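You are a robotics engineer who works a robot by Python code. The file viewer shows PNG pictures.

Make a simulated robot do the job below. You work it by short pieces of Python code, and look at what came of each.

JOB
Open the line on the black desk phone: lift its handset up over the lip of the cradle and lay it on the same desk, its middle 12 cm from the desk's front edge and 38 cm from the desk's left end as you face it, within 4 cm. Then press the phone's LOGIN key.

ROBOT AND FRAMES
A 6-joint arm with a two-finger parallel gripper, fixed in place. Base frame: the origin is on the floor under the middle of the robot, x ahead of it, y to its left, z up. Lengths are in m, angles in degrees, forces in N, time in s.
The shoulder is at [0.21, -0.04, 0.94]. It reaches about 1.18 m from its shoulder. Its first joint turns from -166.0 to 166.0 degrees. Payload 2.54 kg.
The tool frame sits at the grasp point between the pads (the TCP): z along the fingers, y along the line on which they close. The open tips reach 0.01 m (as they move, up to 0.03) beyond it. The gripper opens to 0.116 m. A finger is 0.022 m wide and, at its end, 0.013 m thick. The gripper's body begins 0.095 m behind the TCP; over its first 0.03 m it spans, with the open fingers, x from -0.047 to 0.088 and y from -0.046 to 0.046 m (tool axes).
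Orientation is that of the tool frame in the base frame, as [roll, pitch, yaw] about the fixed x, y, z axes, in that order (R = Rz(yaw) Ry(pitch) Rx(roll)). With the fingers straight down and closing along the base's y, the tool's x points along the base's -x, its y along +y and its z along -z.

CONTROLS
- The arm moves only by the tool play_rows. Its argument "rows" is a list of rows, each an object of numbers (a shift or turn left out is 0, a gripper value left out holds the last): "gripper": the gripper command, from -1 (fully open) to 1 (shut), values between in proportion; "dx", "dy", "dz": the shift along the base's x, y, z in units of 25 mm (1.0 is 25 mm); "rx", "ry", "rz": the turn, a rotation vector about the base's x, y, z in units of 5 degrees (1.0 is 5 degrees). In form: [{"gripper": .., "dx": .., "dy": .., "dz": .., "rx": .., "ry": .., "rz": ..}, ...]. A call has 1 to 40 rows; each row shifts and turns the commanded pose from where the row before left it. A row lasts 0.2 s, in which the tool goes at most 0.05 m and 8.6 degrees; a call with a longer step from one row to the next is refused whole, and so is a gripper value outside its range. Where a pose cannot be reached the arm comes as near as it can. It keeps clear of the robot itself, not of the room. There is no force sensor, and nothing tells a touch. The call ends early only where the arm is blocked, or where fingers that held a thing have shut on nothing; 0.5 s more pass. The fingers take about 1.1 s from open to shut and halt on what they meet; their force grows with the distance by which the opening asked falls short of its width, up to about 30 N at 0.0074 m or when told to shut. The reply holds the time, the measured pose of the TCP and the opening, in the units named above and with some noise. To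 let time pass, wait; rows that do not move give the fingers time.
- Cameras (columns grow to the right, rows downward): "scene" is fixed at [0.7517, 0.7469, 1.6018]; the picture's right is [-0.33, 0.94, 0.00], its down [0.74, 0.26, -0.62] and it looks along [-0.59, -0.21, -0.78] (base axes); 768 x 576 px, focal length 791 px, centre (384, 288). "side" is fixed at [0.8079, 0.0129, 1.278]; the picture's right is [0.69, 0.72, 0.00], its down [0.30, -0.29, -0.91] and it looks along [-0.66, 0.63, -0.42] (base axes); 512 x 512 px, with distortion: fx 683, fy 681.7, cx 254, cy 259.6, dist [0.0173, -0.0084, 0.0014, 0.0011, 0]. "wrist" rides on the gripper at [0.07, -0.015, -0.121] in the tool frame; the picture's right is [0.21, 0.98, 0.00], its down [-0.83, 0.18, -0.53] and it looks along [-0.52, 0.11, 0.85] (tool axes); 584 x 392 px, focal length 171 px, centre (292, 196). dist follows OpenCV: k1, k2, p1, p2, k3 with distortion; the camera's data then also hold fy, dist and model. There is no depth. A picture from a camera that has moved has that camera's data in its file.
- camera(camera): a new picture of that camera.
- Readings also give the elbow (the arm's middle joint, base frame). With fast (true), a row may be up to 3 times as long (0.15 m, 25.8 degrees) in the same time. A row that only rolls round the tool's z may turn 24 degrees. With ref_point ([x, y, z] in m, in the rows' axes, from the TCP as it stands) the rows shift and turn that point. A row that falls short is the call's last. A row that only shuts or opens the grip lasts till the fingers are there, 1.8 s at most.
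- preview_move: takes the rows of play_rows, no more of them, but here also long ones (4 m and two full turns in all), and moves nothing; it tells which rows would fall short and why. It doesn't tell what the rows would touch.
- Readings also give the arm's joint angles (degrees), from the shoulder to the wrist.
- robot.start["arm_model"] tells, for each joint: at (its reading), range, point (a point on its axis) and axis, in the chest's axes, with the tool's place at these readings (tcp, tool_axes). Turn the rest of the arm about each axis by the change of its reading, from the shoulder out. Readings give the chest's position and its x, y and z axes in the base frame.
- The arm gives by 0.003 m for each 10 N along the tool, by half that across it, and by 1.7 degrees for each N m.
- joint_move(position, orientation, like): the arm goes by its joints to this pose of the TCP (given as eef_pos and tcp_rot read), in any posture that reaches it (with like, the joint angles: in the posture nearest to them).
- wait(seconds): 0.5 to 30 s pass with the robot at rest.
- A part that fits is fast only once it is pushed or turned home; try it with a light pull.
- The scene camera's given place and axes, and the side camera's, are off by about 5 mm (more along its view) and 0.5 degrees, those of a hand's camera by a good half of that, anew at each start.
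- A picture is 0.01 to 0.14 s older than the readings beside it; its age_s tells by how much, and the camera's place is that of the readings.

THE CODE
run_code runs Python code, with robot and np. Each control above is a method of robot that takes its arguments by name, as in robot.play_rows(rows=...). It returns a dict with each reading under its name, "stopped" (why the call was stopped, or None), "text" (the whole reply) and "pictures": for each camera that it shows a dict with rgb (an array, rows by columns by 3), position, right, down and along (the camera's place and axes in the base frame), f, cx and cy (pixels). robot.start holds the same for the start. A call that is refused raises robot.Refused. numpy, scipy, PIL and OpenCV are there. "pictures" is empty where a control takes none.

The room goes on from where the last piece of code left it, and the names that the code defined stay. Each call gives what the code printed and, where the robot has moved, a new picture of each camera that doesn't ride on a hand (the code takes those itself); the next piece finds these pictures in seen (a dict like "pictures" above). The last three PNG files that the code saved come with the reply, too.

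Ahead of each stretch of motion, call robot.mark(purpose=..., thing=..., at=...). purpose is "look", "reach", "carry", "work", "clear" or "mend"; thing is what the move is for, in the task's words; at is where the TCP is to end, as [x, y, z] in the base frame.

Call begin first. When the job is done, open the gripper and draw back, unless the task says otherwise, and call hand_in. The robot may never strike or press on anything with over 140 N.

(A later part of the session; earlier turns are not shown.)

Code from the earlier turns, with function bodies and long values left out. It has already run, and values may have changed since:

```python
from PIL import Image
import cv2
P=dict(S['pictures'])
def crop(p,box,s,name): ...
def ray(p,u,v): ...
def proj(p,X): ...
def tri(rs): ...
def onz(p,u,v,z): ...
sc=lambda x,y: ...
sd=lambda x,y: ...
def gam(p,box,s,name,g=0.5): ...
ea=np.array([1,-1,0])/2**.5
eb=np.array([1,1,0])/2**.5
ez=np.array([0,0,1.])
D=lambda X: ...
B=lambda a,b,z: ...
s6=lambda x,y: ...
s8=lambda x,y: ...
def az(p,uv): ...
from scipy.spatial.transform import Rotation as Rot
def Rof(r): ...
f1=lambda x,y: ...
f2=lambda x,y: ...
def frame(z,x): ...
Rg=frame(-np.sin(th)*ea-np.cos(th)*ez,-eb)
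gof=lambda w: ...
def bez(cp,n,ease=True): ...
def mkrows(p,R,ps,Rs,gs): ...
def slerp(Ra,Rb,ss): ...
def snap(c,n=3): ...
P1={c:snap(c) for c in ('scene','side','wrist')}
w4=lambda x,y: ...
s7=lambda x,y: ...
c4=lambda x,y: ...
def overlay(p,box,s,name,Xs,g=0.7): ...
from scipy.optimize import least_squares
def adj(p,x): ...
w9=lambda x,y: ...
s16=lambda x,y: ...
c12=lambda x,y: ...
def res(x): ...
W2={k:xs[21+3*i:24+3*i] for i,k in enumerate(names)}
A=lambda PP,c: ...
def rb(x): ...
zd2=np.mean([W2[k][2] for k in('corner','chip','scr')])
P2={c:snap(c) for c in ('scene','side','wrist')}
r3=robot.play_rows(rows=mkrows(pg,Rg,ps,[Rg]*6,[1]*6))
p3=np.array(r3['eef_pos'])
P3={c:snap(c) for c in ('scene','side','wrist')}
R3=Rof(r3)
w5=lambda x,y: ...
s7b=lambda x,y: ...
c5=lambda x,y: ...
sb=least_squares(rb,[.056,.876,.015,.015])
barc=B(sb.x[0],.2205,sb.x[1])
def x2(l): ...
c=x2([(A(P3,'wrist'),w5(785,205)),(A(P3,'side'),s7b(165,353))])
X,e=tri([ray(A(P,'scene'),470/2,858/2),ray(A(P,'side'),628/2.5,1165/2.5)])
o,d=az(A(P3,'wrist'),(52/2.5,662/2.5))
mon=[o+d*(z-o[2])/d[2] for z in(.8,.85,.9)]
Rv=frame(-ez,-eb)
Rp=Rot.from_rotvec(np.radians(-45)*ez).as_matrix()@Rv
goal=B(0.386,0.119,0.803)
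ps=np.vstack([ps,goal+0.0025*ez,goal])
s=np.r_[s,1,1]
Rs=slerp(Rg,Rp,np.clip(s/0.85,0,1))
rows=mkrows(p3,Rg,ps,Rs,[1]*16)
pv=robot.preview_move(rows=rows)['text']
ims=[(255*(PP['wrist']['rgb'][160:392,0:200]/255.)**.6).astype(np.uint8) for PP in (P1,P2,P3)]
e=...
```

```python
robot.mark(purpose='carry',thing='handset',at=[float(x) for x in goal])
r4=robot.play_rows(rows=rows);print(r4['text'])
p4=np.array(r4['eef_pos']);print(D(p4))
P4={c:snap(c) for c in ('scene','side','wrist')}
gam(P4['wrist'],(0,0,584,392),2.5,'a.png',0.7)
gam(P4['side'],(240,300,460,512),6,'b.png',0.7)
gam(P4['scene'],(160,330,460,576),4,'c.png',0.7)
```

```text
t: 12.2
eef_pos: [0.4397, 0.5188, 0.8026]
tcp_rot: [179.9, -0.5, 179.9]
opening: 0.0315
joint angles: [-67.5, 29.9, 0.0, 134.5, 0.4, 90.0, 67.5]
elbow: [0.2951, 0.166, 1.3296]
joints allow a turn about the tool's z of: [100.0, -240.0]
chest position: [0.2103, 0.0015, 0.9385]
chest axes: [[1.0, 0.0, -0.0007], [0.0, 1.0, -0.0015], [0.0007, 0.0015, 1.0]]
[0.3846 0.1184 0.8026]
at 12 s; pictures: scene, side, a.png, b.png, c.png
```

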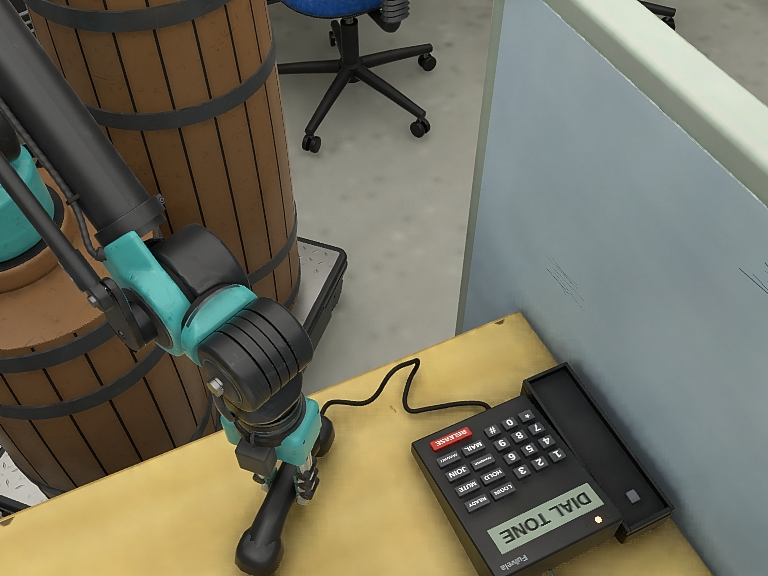

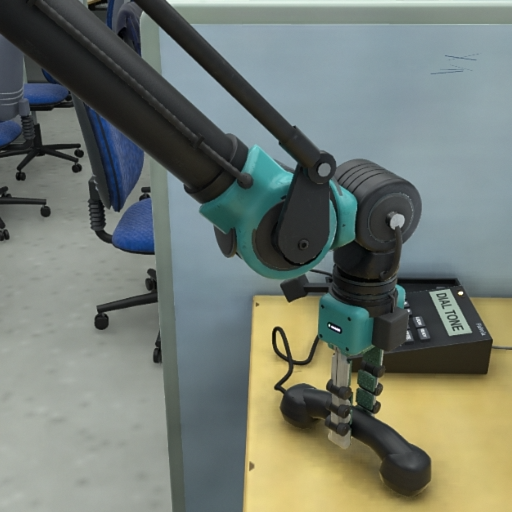

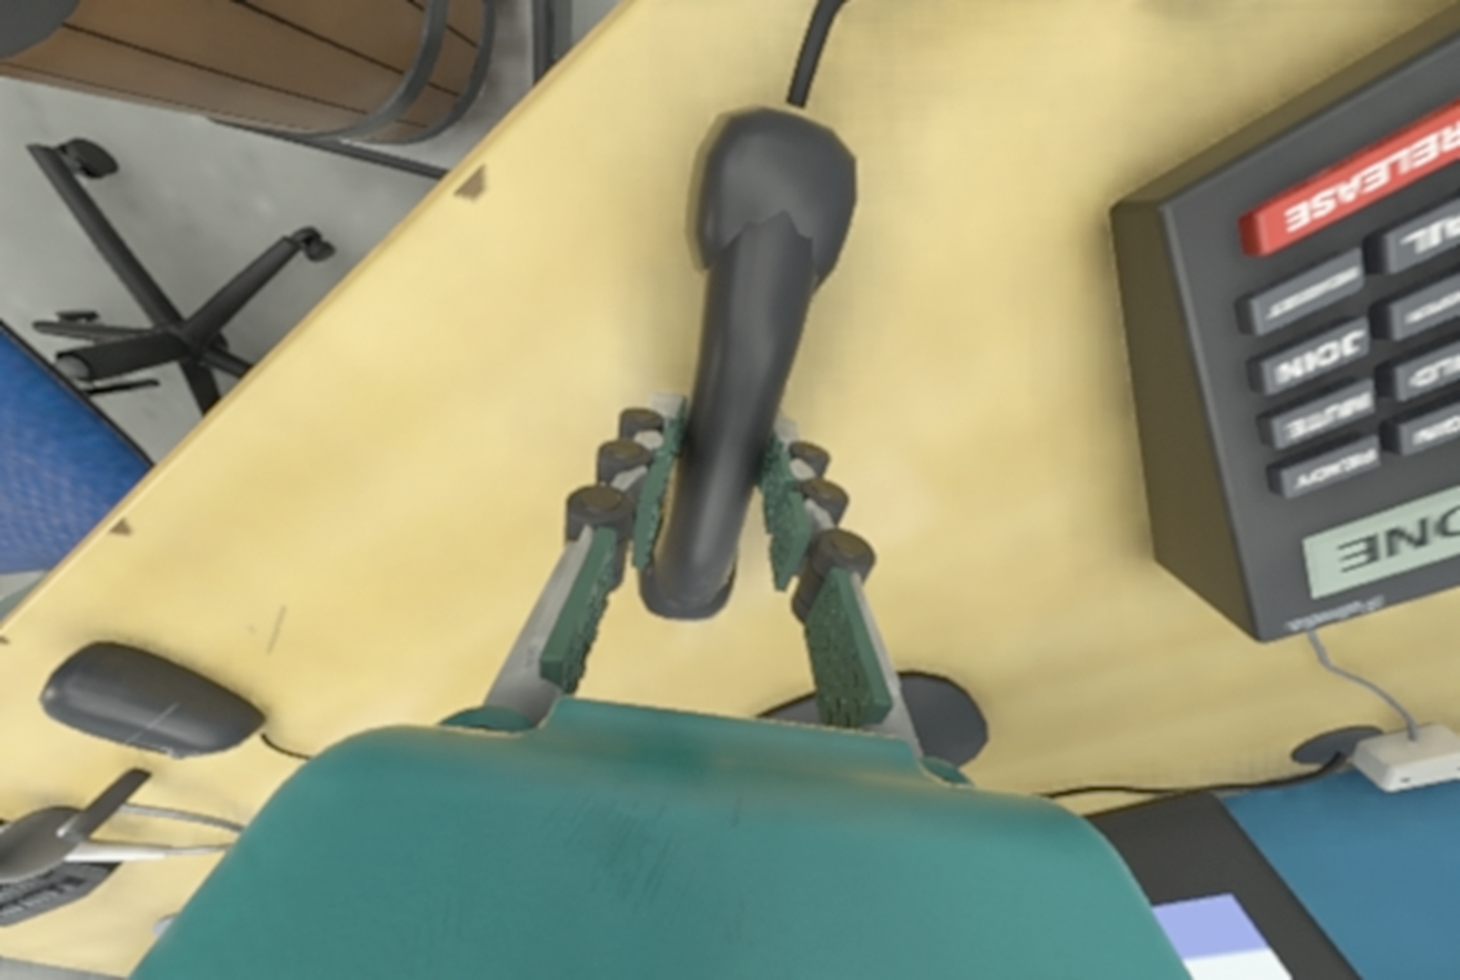

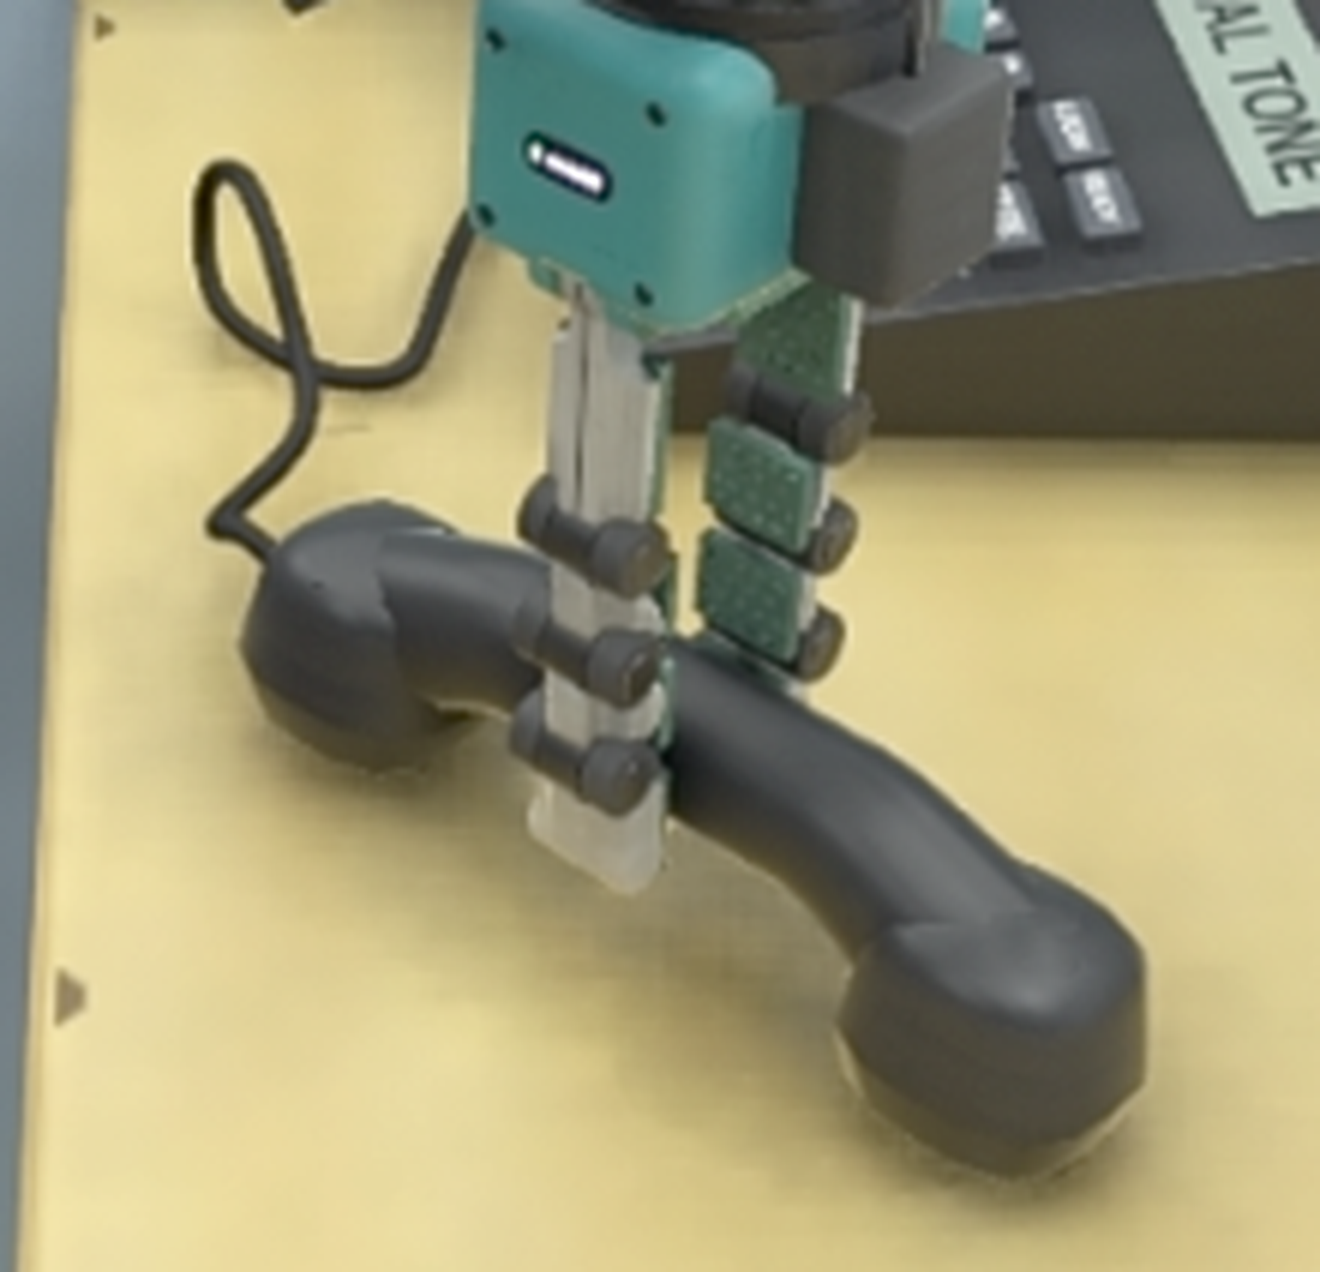

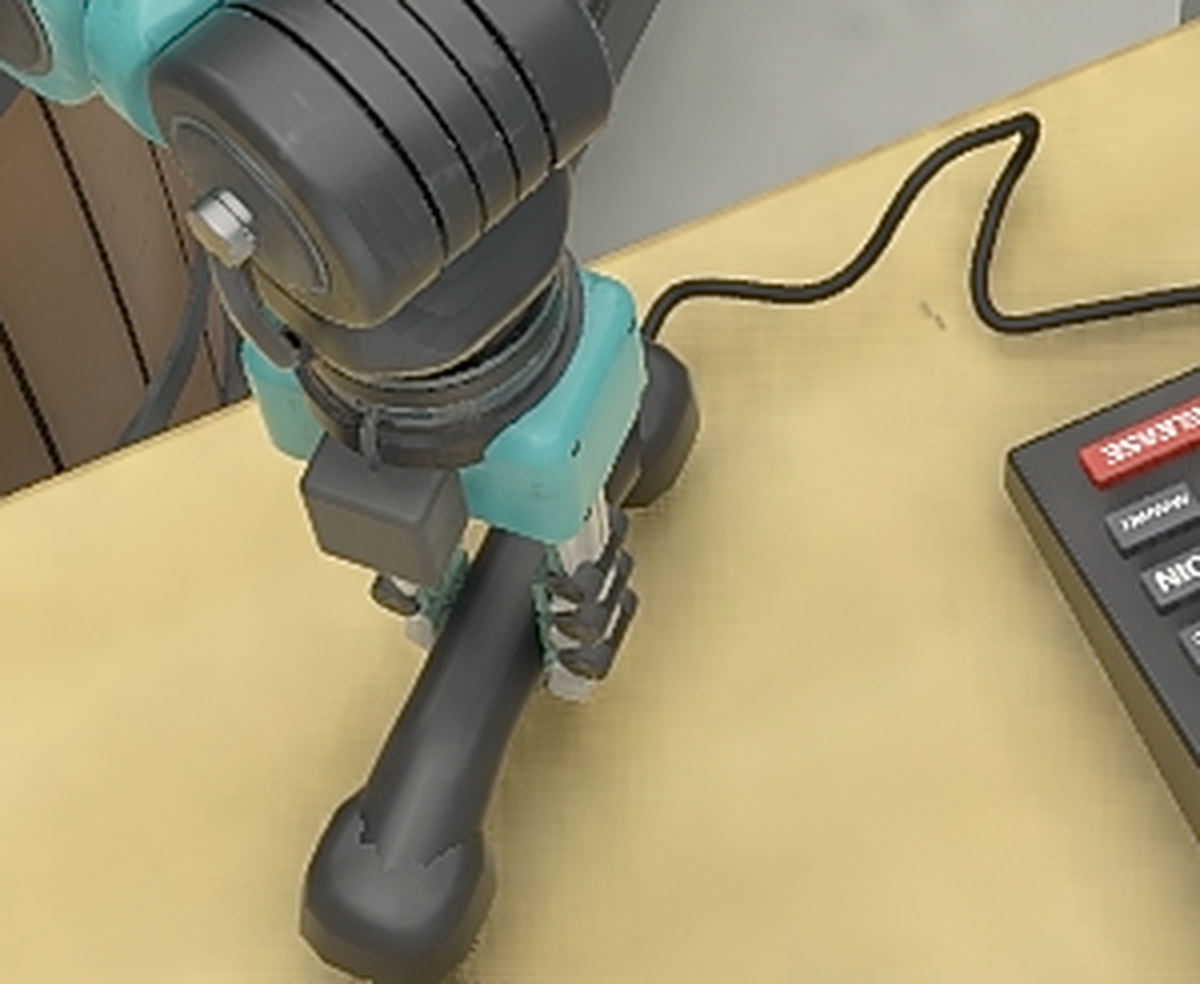

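```python
X,e=tri([ray(A(P,'scene'),470/2,858/2),ray(A(P4,'side'),240+70/6,300+997/6),ray(A(P4,'wrist'),472/2.5,184/2.5)]);print('chip2',D(X),e)
X,e=tri([ray(A(P,'side'),*sd(523,657)),ray(A(P4,'wrist'),1112/2.5,205/2.5)]);print('body foot',D(X),e)
print(proj(A(P4,'wrist'),W2['READY'])*2.5,proj(A(P4,'wrist'),W2['bodyFR'])*2.5)
sl=np.radians(10.5);nrm=-np.sin(sl)*eb+np.cos(sl)*ez;up=np.cos(sl)*eb+np.sin(sl)*ez
def rect(p,c,half=0.05,s=6000):
    n=int(2*half*s);g=(np.arange(n)+.5)/s-half
    X=c+g[None,:,None]*ea-g[:,None,None]*up
    d=X-p['position'];z=d@p['along'];x=d@p['right']/z;y=d@p['down']/z
    if 'dist' in p:
        k1,k2,q1,q2,_=p['dist'];r2=x*x+y*y;k=1+k1*r2+k2*r2*r2
        x,y=x*k+2*q1*x*y+q2*(r2+2*x*x),y*k+q1*(r2+2*y*y)+2*q2*x*y
    u=p['cx']+p['f']*x-.5;v=p['cy']+p.get('fy',p['f'])*y-.5
    a=cv2.remap((255*(p['rgb']/255.)**.7).astype(np.uint8),u.astype('f4'),v.astype('f4'),cv2.INTER_CUBIC)
    for i in range(0,n,int(s*.01)):
        for j in range(0,n,int(s*.01)):cv2.circle(a,(i,j),3 if i==j==n//2 else 1,(255,0,0),-1)
    return a
K=W2['LOGIN']
Image.fromarray(np.vstack([np.hstack([rect(A(P1,'wrist'),K),rect(A(P2,'wrist'),K),rect(A(P3,'wrist'),K)]),np.hstack([rect(A(P3,'scene'),K),rect(A(P3,'side'),K),rect(A(P4,'wrist'),K)])])).save('a.png')
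```

```text
chip2 [0.4125 0.007  0.7491] [np.float64(0.00043763733027629226), np.float64(0.0001580842041495366), np.float64(0.00044505445201531365)]
body foot [0.2359 0.1269 0.7543] [np.float64(0.00021671809733722782), np.float64(0.00021671809733734684)]
[1339.0256  464.7019] [1163.0448  195.8674]
at 12 s; pictures: a.png
```

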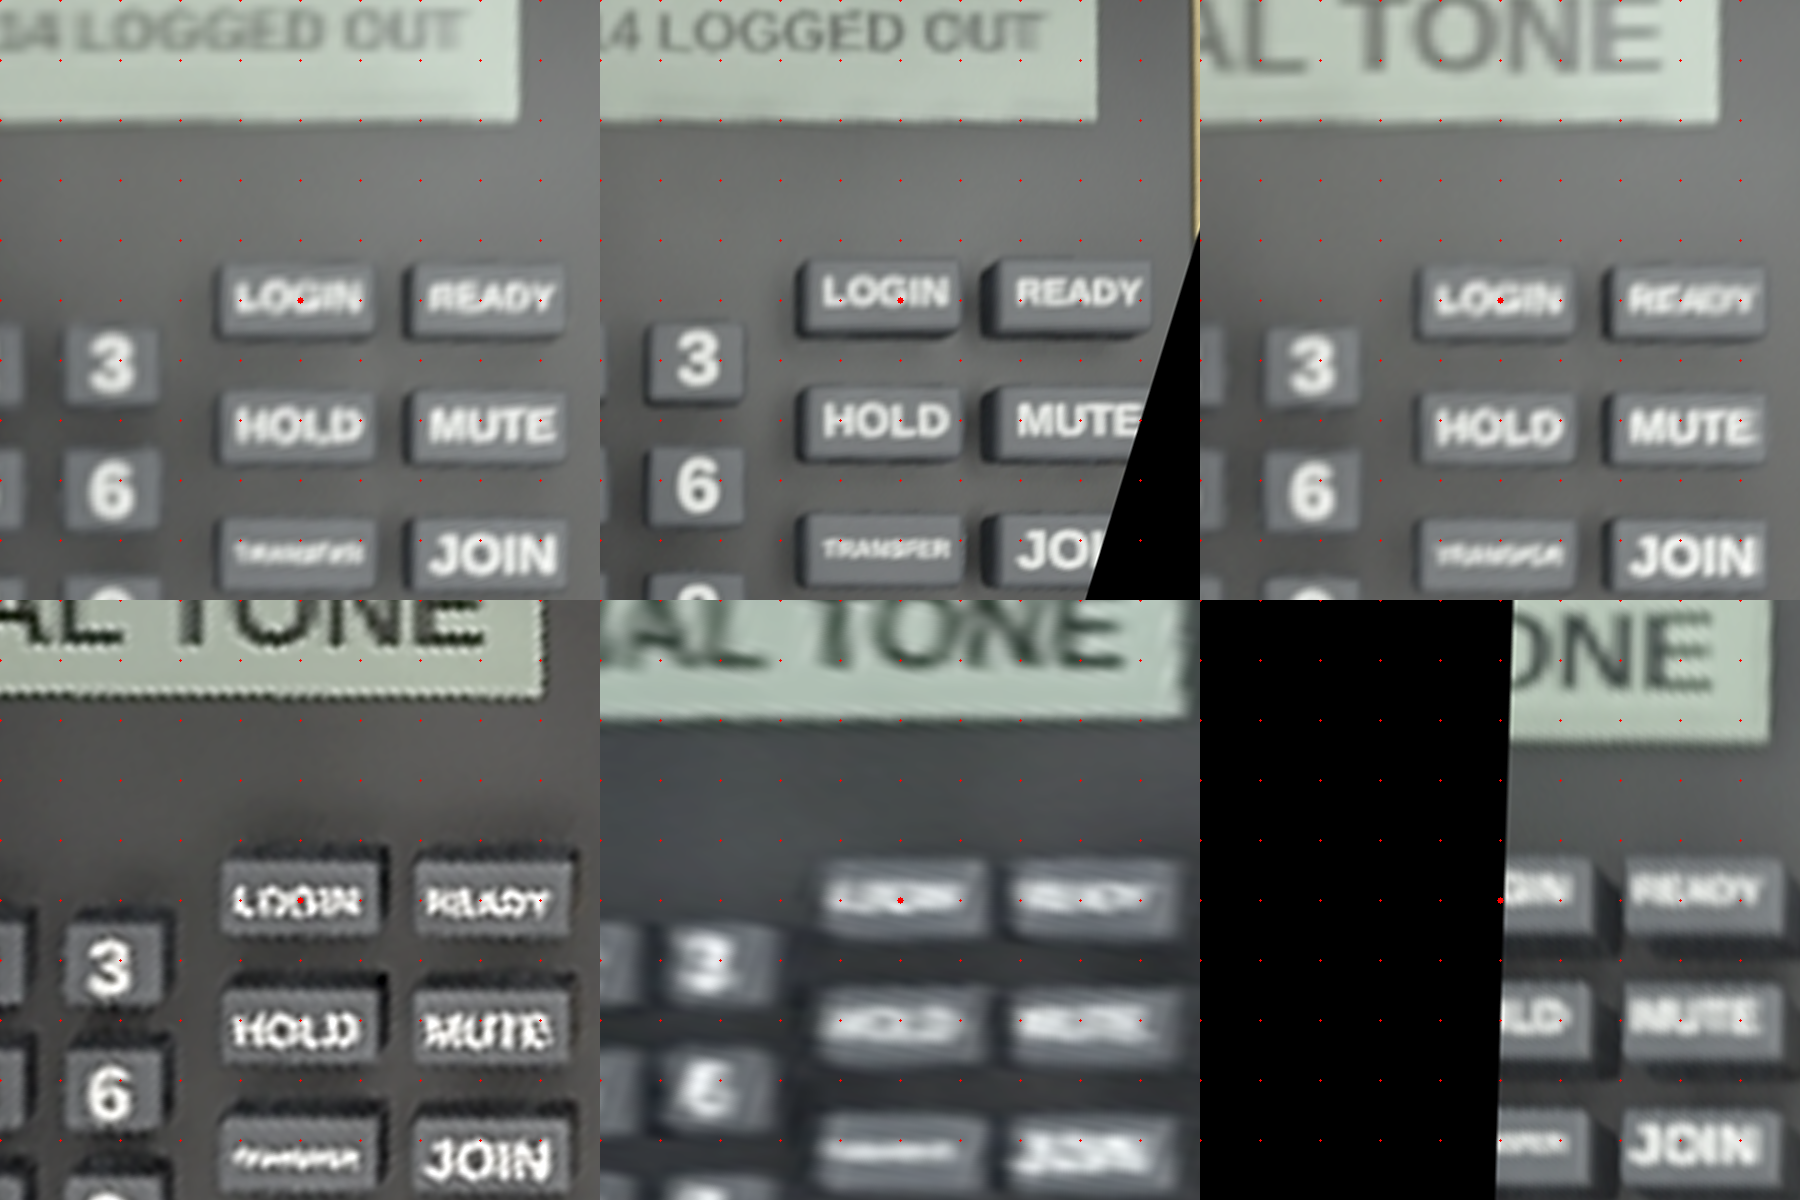

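```python
Rk=frame(-nrm,-eb)
aim=K-0.0015*ea+0.003*up
hov=aim+(0.030+0.016)*nrm
top=goal+0.05*ez
rowsA=mkrows(goal,Rp,[goal+0.008*ez,goal+0.027*ez,top],[Rp]*3,[gof(0.052)]*3)
ps,s=bez([top,top+0.04*ez,hov+0.075*nrm+0.03*ea,hov+0.04*nrm,hov],11)
rowsB=mkrows(top,Rp,ps,slerp(Rp,Rk,np.clip(s/0.9,0,1)),[gof(0.052)]+[1]*10)
print(np.array([D(q) for q in ps]))
pv=robot.preview_move(rows=rowsA+rowsB)['text'];print(pv);assert 'every row' in pv
robot.mark(purpose='clear',thing='handset',at=[float(x) for x in top])
r=robot.play_rows(rows=[dict(gripper=gof(0.052))]+rowsA);print(r['text'])
assert r['opening']>0.045 and not r['stopped']
robot.mark(purpose='reach',thing="phone's LOGIN key",at=[float(x) for x in hov])
r5=robot.play_rows(rows=rowsB);print(r5['text'])
p5=np.array(r5['eef_pos']);R5=Rof(r5);print(D(p5),D(hov))
P5={c:snap(c,5) for c in ('scene','side','wrist')}
T=[p5+R5@np.array([x,y,0.03]) for x in(-.0105,.0105) for y in(-.013,0,.013)]
T2=[t+R5[:,2]*((K-t)@nrm)/(R5[:,2]@nrm) for t in T]
overlay(A(P5,'wrist'),(220,100,360,220),9,'a.png',T+T2)
overlay(A(P5,'side'),(380,280,460,360),14,'b.png',T+T2)
overlay(A(P5,'scene'),(455,430,555,530),11,'c.png',T+T2)
```

```text
[[0.3848 0.1196 0.8584]
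 [0.3741 0.1252 0.8697]
 [0.3513 0.1368 0.8806]
 [0.3215 0.1519 0.8886]
 [0.291  0.167  0.8931]
 [0.2602 0.1822 0.8944]
 [0.2294 0.1972 0.8917]
 [0.1997 0.2115 0.8823]
 [0.1809 0.2213 0.8648]
 [0.1764 0.2251 0.8493]
 [0.1762 0.2262 0.8438]]
every row is in reach
t: 14.1
eef_pos: [0.4392, 0.5207, 0.8523]
tcp_rot: [179.7, 0.0, 180.0]
opening: 0.0522
joint angles: [-67.7, 25.5, 0.0, 127.9, 0.1, 89.8, 67.8]
elbow: [0.2811, 0.1367, 1.342]
joints allow a turn about the tool's z of: [100.0, -240.0]
chest position: [0.2103, 0.0013, 0.9385]
chest axes: [[1.0, 0.0, -0.0006], [0.0, 1.0, -0.0013], [0.0006, 0.0013, 1.0]]
t: 16.6
eef_pos: [0.3684, 0.7436, 0.8431]
tcp_rot: [-179.9, 10.4, -135.3]
opening: 0.0002
joint angles: [-80.5, 43.6, 0.0, 116.6, -6.2, 81.4, 36.3]
elbow: [0.2641, 0.2642, 1.2603]
joints allow a turn about the tool's z of: [130.0, -200.0]
chest position: [0.2096, 0.0012, 0.9394]
chest axes: [[1.0, 0.0001, -0.0006], [-0.0001, 1.0, -0.0021], [0.0006, 0.0021, 1.0]]
[0.1752 0.227  0.8431] [0.1762 0.2262 0.8438]
at 17 s; pictures: scene, side, a.png, b.png, c.png
```

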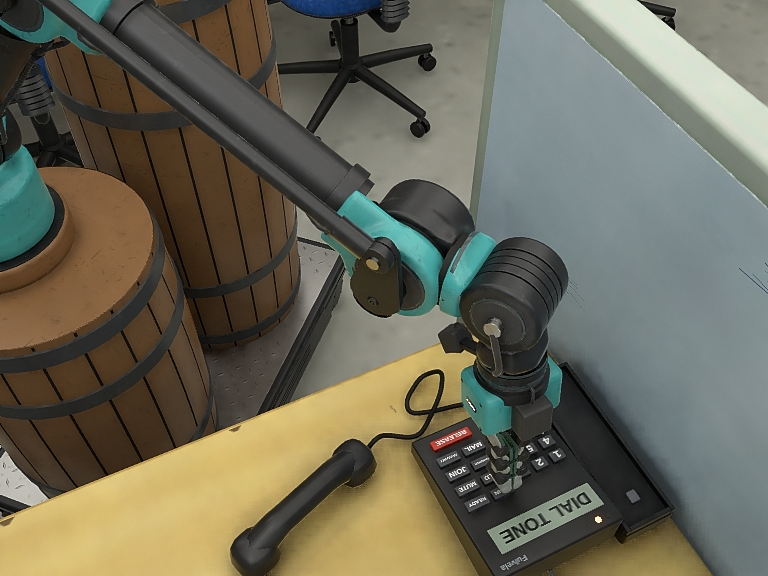

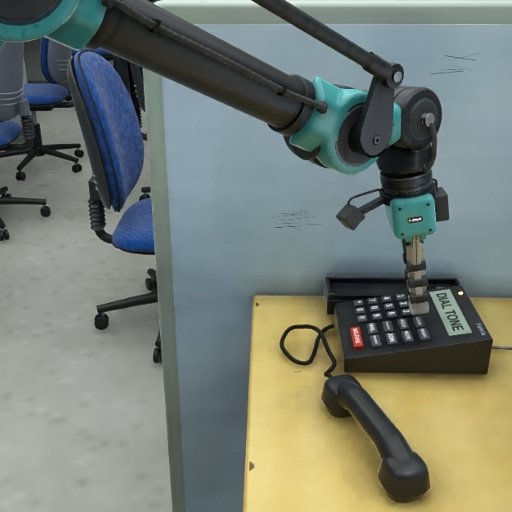

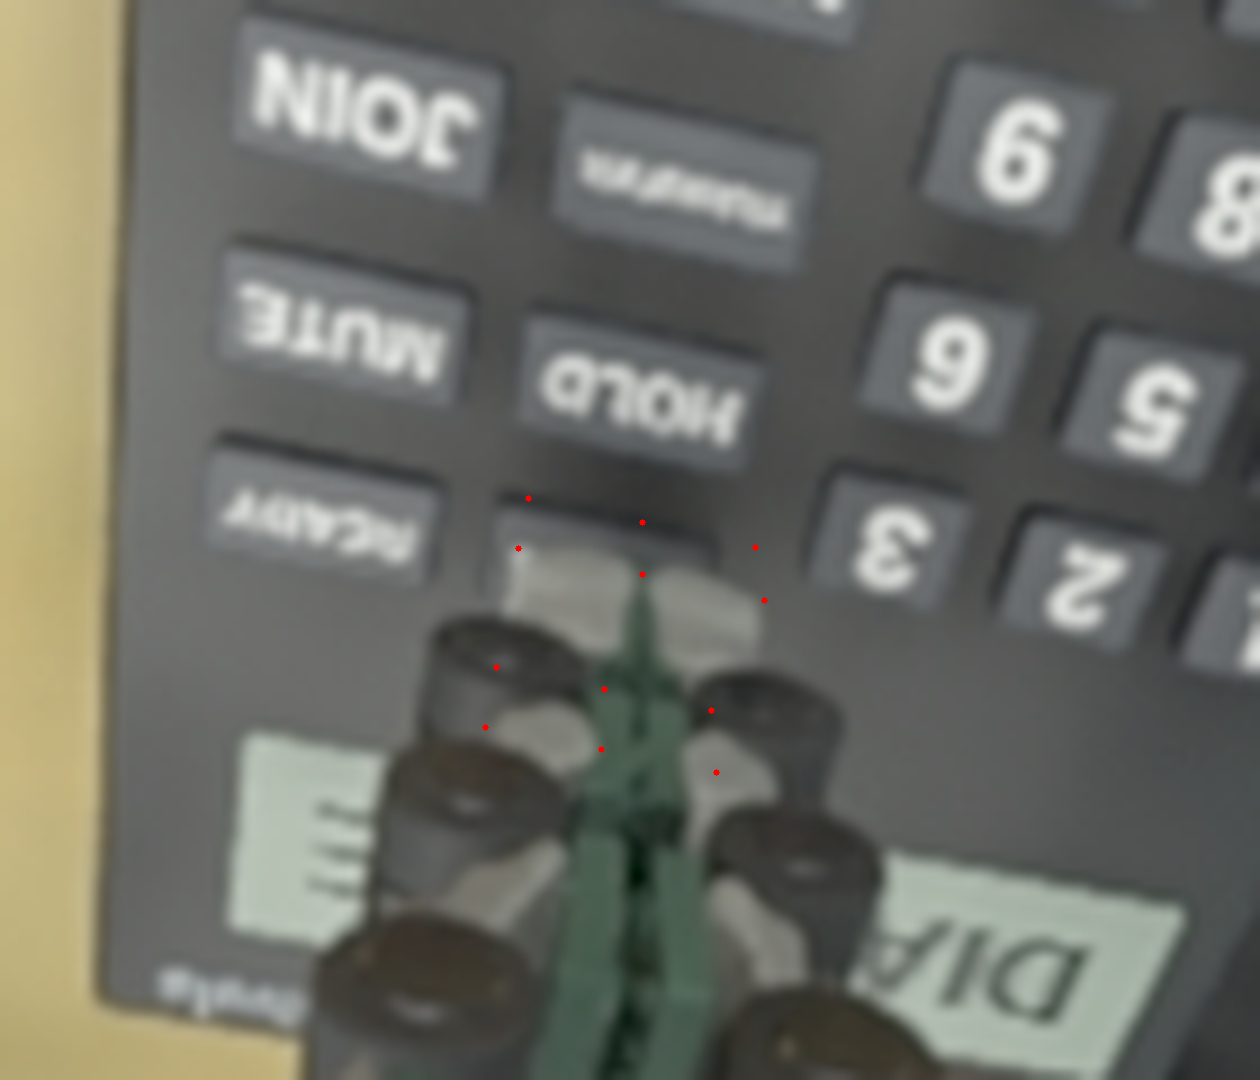

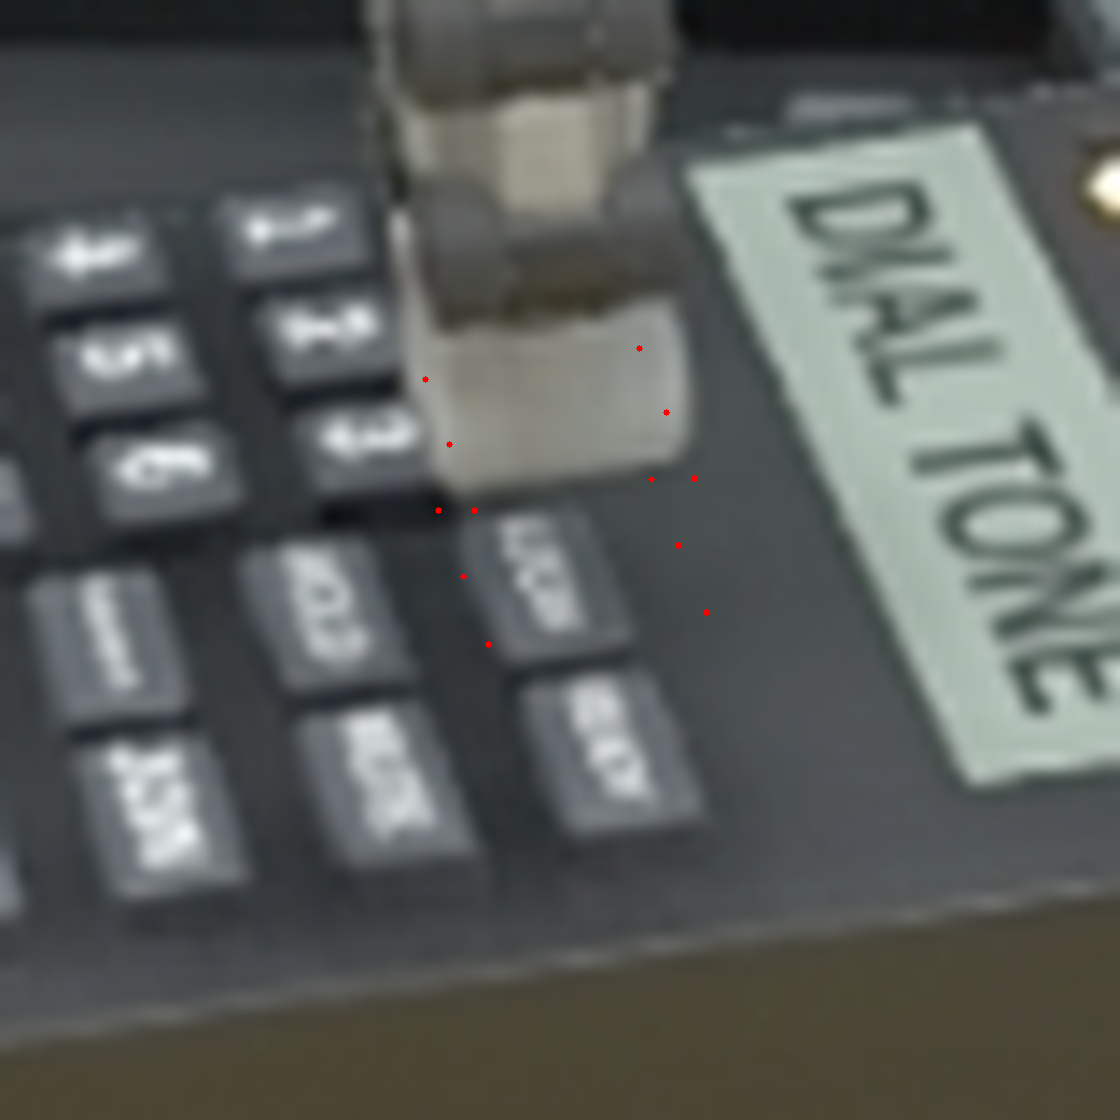

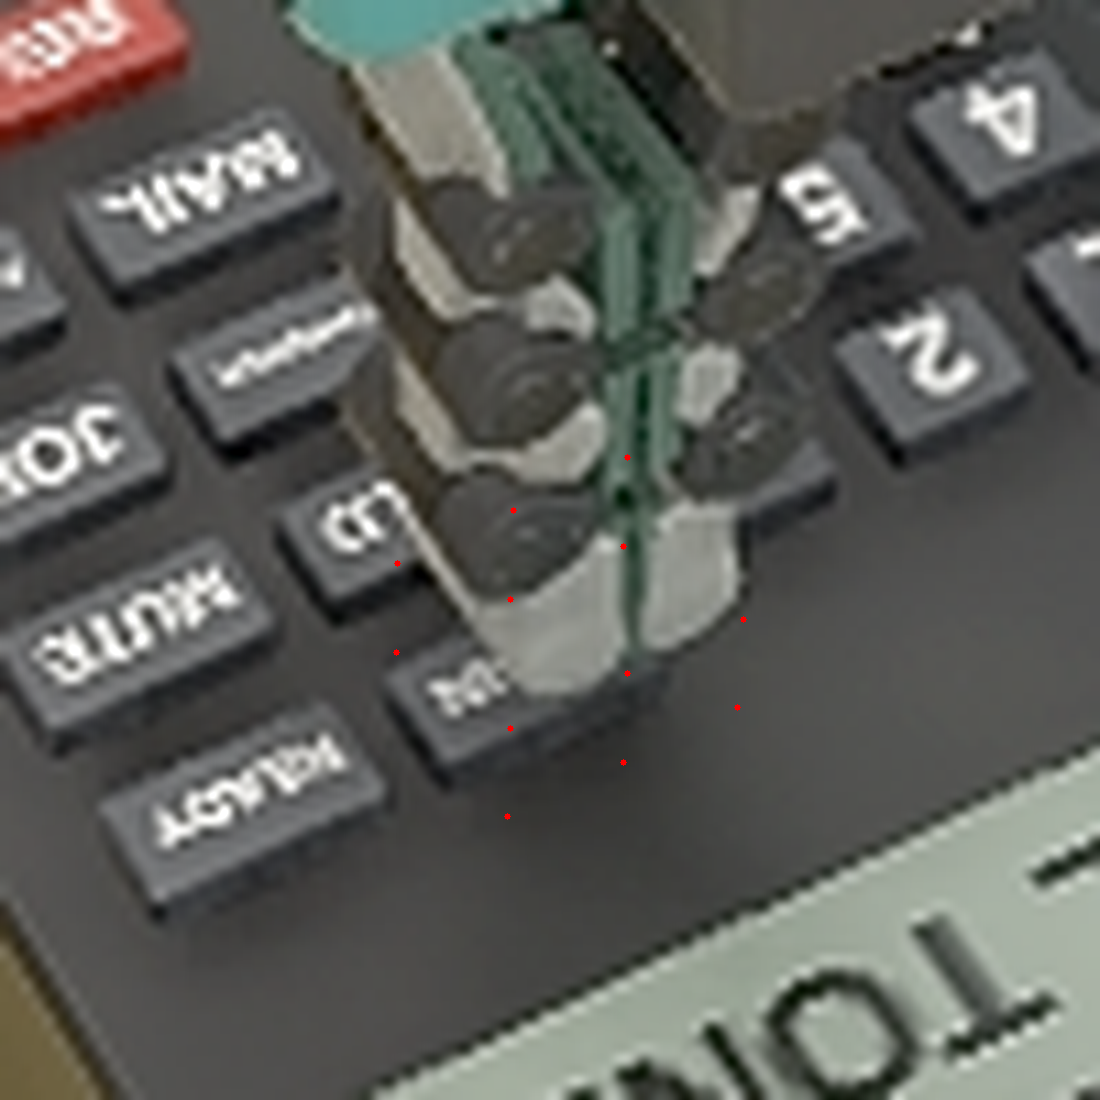

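```python
prs=p5-0.021*nrm+0.0013*ea-0.0005*up
ps=[p5+(prs-p5)*f for f in(0.25,0.55,0.75,0.9,1)]
robot.mark(purpose='work',thing="phone's LOGIN key",at=[float(x) for x in prs])
r6=robot.play_rows(rows=mkrows(p5,Rk,ps,[Rk]*5,[1]*5));print(r6['text'])
p6=np.array(r6['eef_pos']);print(D(p6),D(prs))
P6={c:snap(c,1) for c in ('scene','side','wrist')}
gam(P6['wrist'],(200,100,400,250),7,'a.png',.7)
gam(P6['side'],(380,280,490,360),11,'b.png',.7)
gam(P6['scene'],(430,430,630,576),6,'c.png',.7)
```

```text
t: 17.8
eef_pos: [0.3699, 0.7447, 0.8256]
tcp_rot: [180.0, 10.4, -135.3]
opening: 0.0002
joint angles: [-80.3, 45.0, 0.0, 118.3, -6.1, 81.3, 36.1]
elbow: [0.2634, 0.2688, 1.2558]
joints allow a turn about the tool's z of: [130.0, -200.0]
chest position: [0.2095, 0.0007, 0.9394]
chest axes: [[1.0, 0.0, -0.0004], [0.0, 1.0, -0.0016], [0.0004, 0.0016, 1.0]]
[0.1755 0.2288 0.8256] [0.1765 0.2303 0.8224]
at 18 s; pictures: scene, side, a.png, b.png, c.png
```

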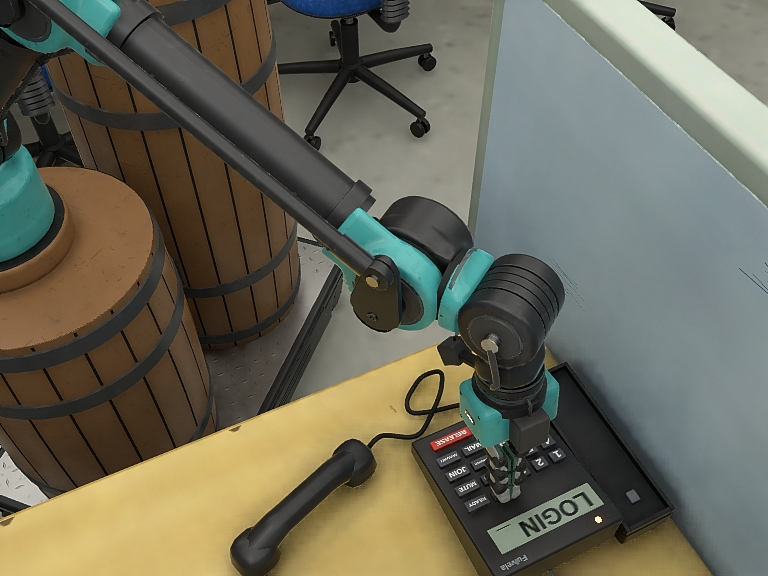

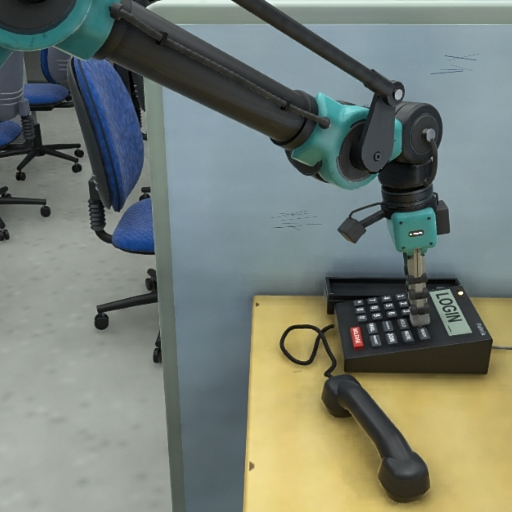

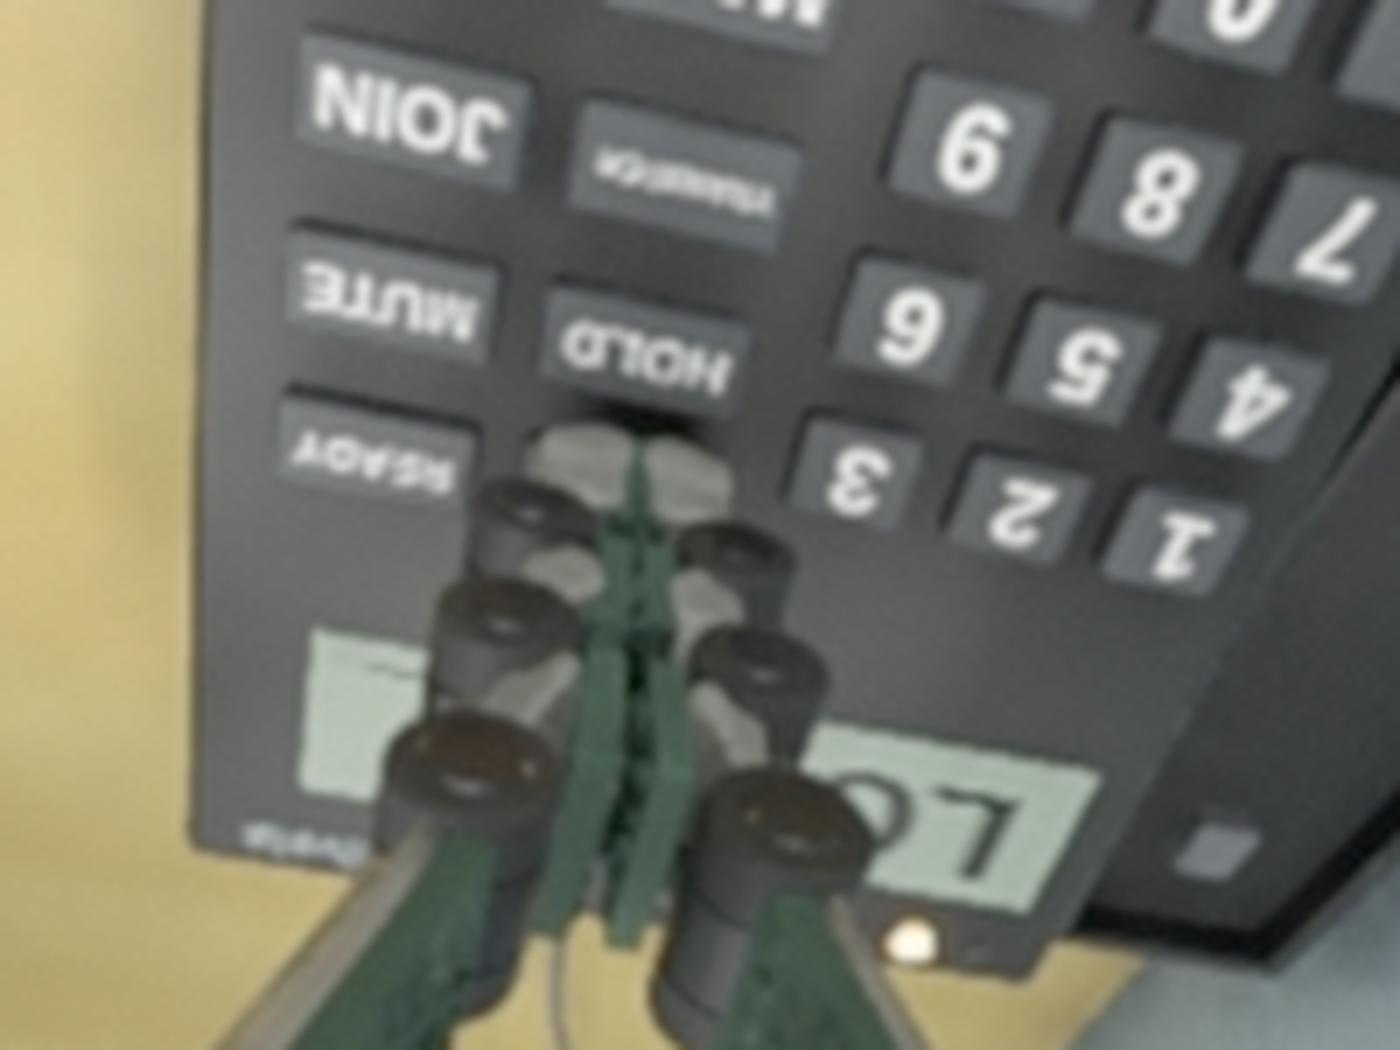

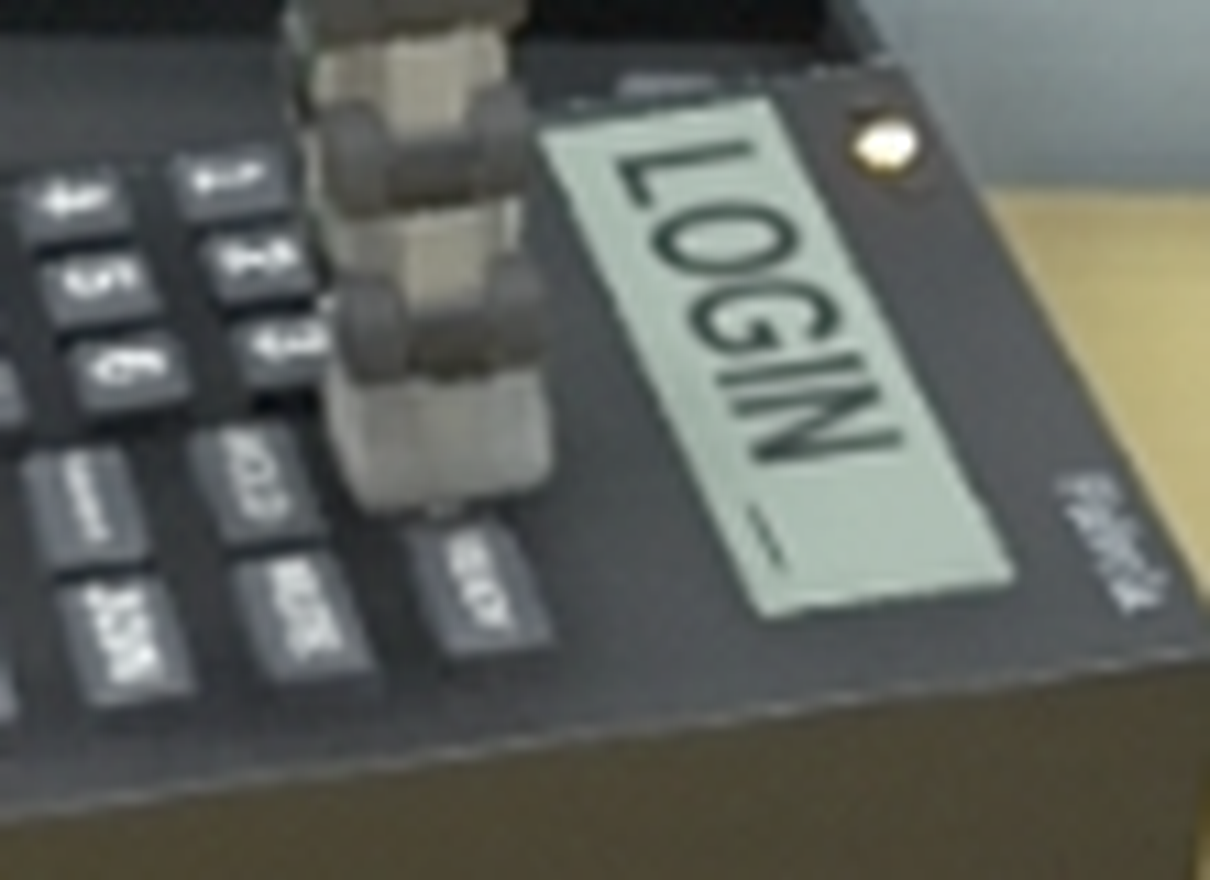

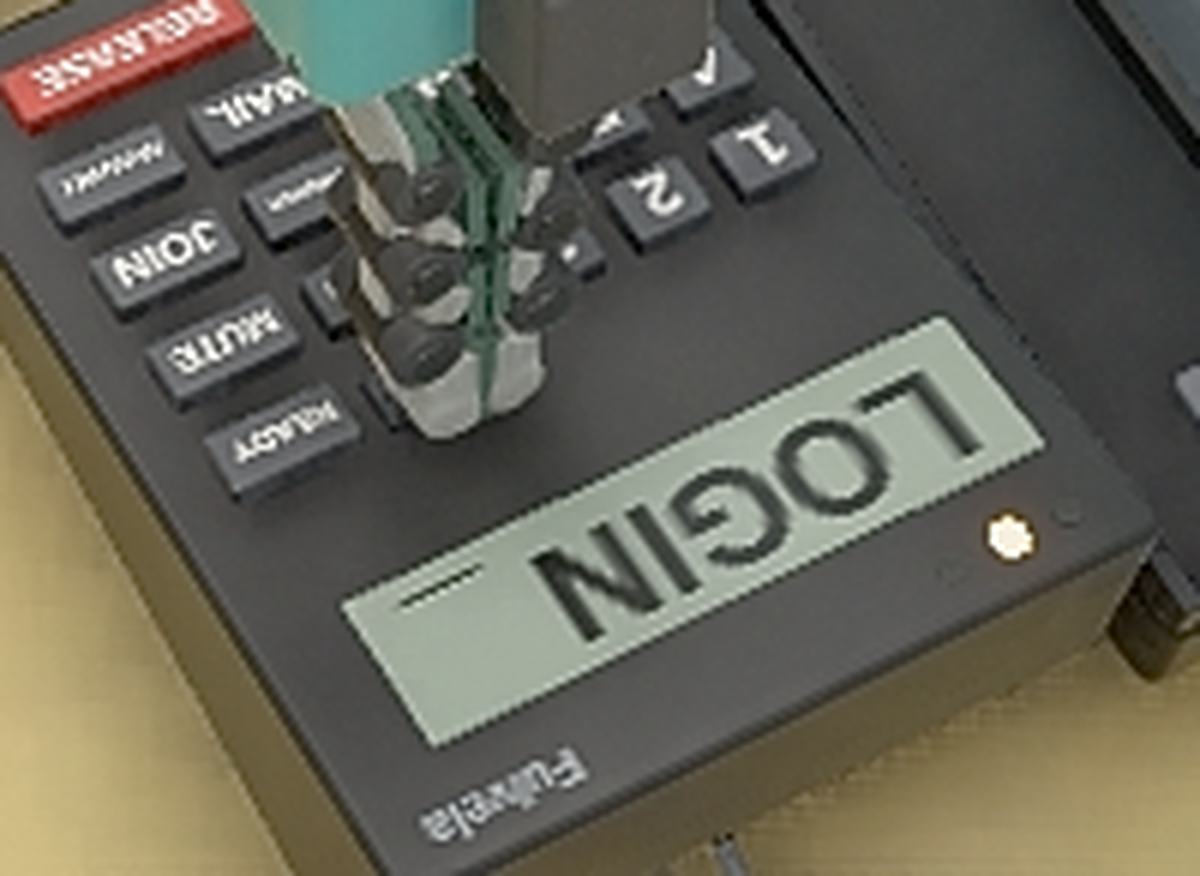

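```python
end=B(0.20,0.14,0.99)
ps,s=bez([prs,prs+0.07*nrm,prs+0.12*nrm,end],8)
robot.mark(purpose='clear',thing="phone's LOGIN key",at=[float(x) for x in end])
r7=robot.play_rows(rows=mkrows(prs,Rk,ps,[Rk]*8,[1,1]+[-1]*6));print(r7['text'])
P7={c:snap(c) for c in ('scene','side','wrist')}
tgt=[B(0.0065+0.38+0.04*np.cos(t),0.12+0.04*np.sin(t),0.785) for t in np.linspace(0,6.283,24)]+[B(0.3865,0.12,0.785)]
overlay(A(P7,'scene'),(200,340,700,576),3,'a.png',tgt)
overlay(A(P7,'side'),(240,260,512,512),4,'b.png',tgt)
E=[tri([ray(A(P7,'scene'),*a),ray(A(P7,'side'),*b)]) for a,b in [((354,463),(342,396)),((255,553),(403,476))]]
print([(D(x),e) for x,e in E]);print('middle from left end / front edge',D((E[0][0]+E[1][0])/2)-[0.0065,0,0])
```

```text
t: 19.8
eef_pos: [0.3239, 0.6647, 0.9903]
tcp_rot: [179.6, 10.4, -134.8]
opening: 0.1154
joint angles: [-83.0, 26.1, 0.0, 105.7, -6.2, 81.6, 38.3]
elbow: [0.2356, 0.1538, 1.3405]
joints allow a turn about the tool's z of: [130.0, -210.0]
chest position: [0.2096, 0.0007, 0.9394]
chest axes: [[1.0, 0.0, -0.0005], [0.0, 1.0, -0.0016], [0.0005, 0.0016, 1.0]]
[(array([0.3034, 0.1164, 0.7637]), [np.float64(0.00029774051992215205), np.float64(0.0002977405199221209)]), (array([0.4422, 0.1663, 0.7649]), [np.float64(0.00028932078245711394), np.float64(0.0002893207824571257)])]
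middle from left end / front edge [0.3663 0.1413 0.7643]
at 20 s; pictures: scene, side, a.png, b.png
```

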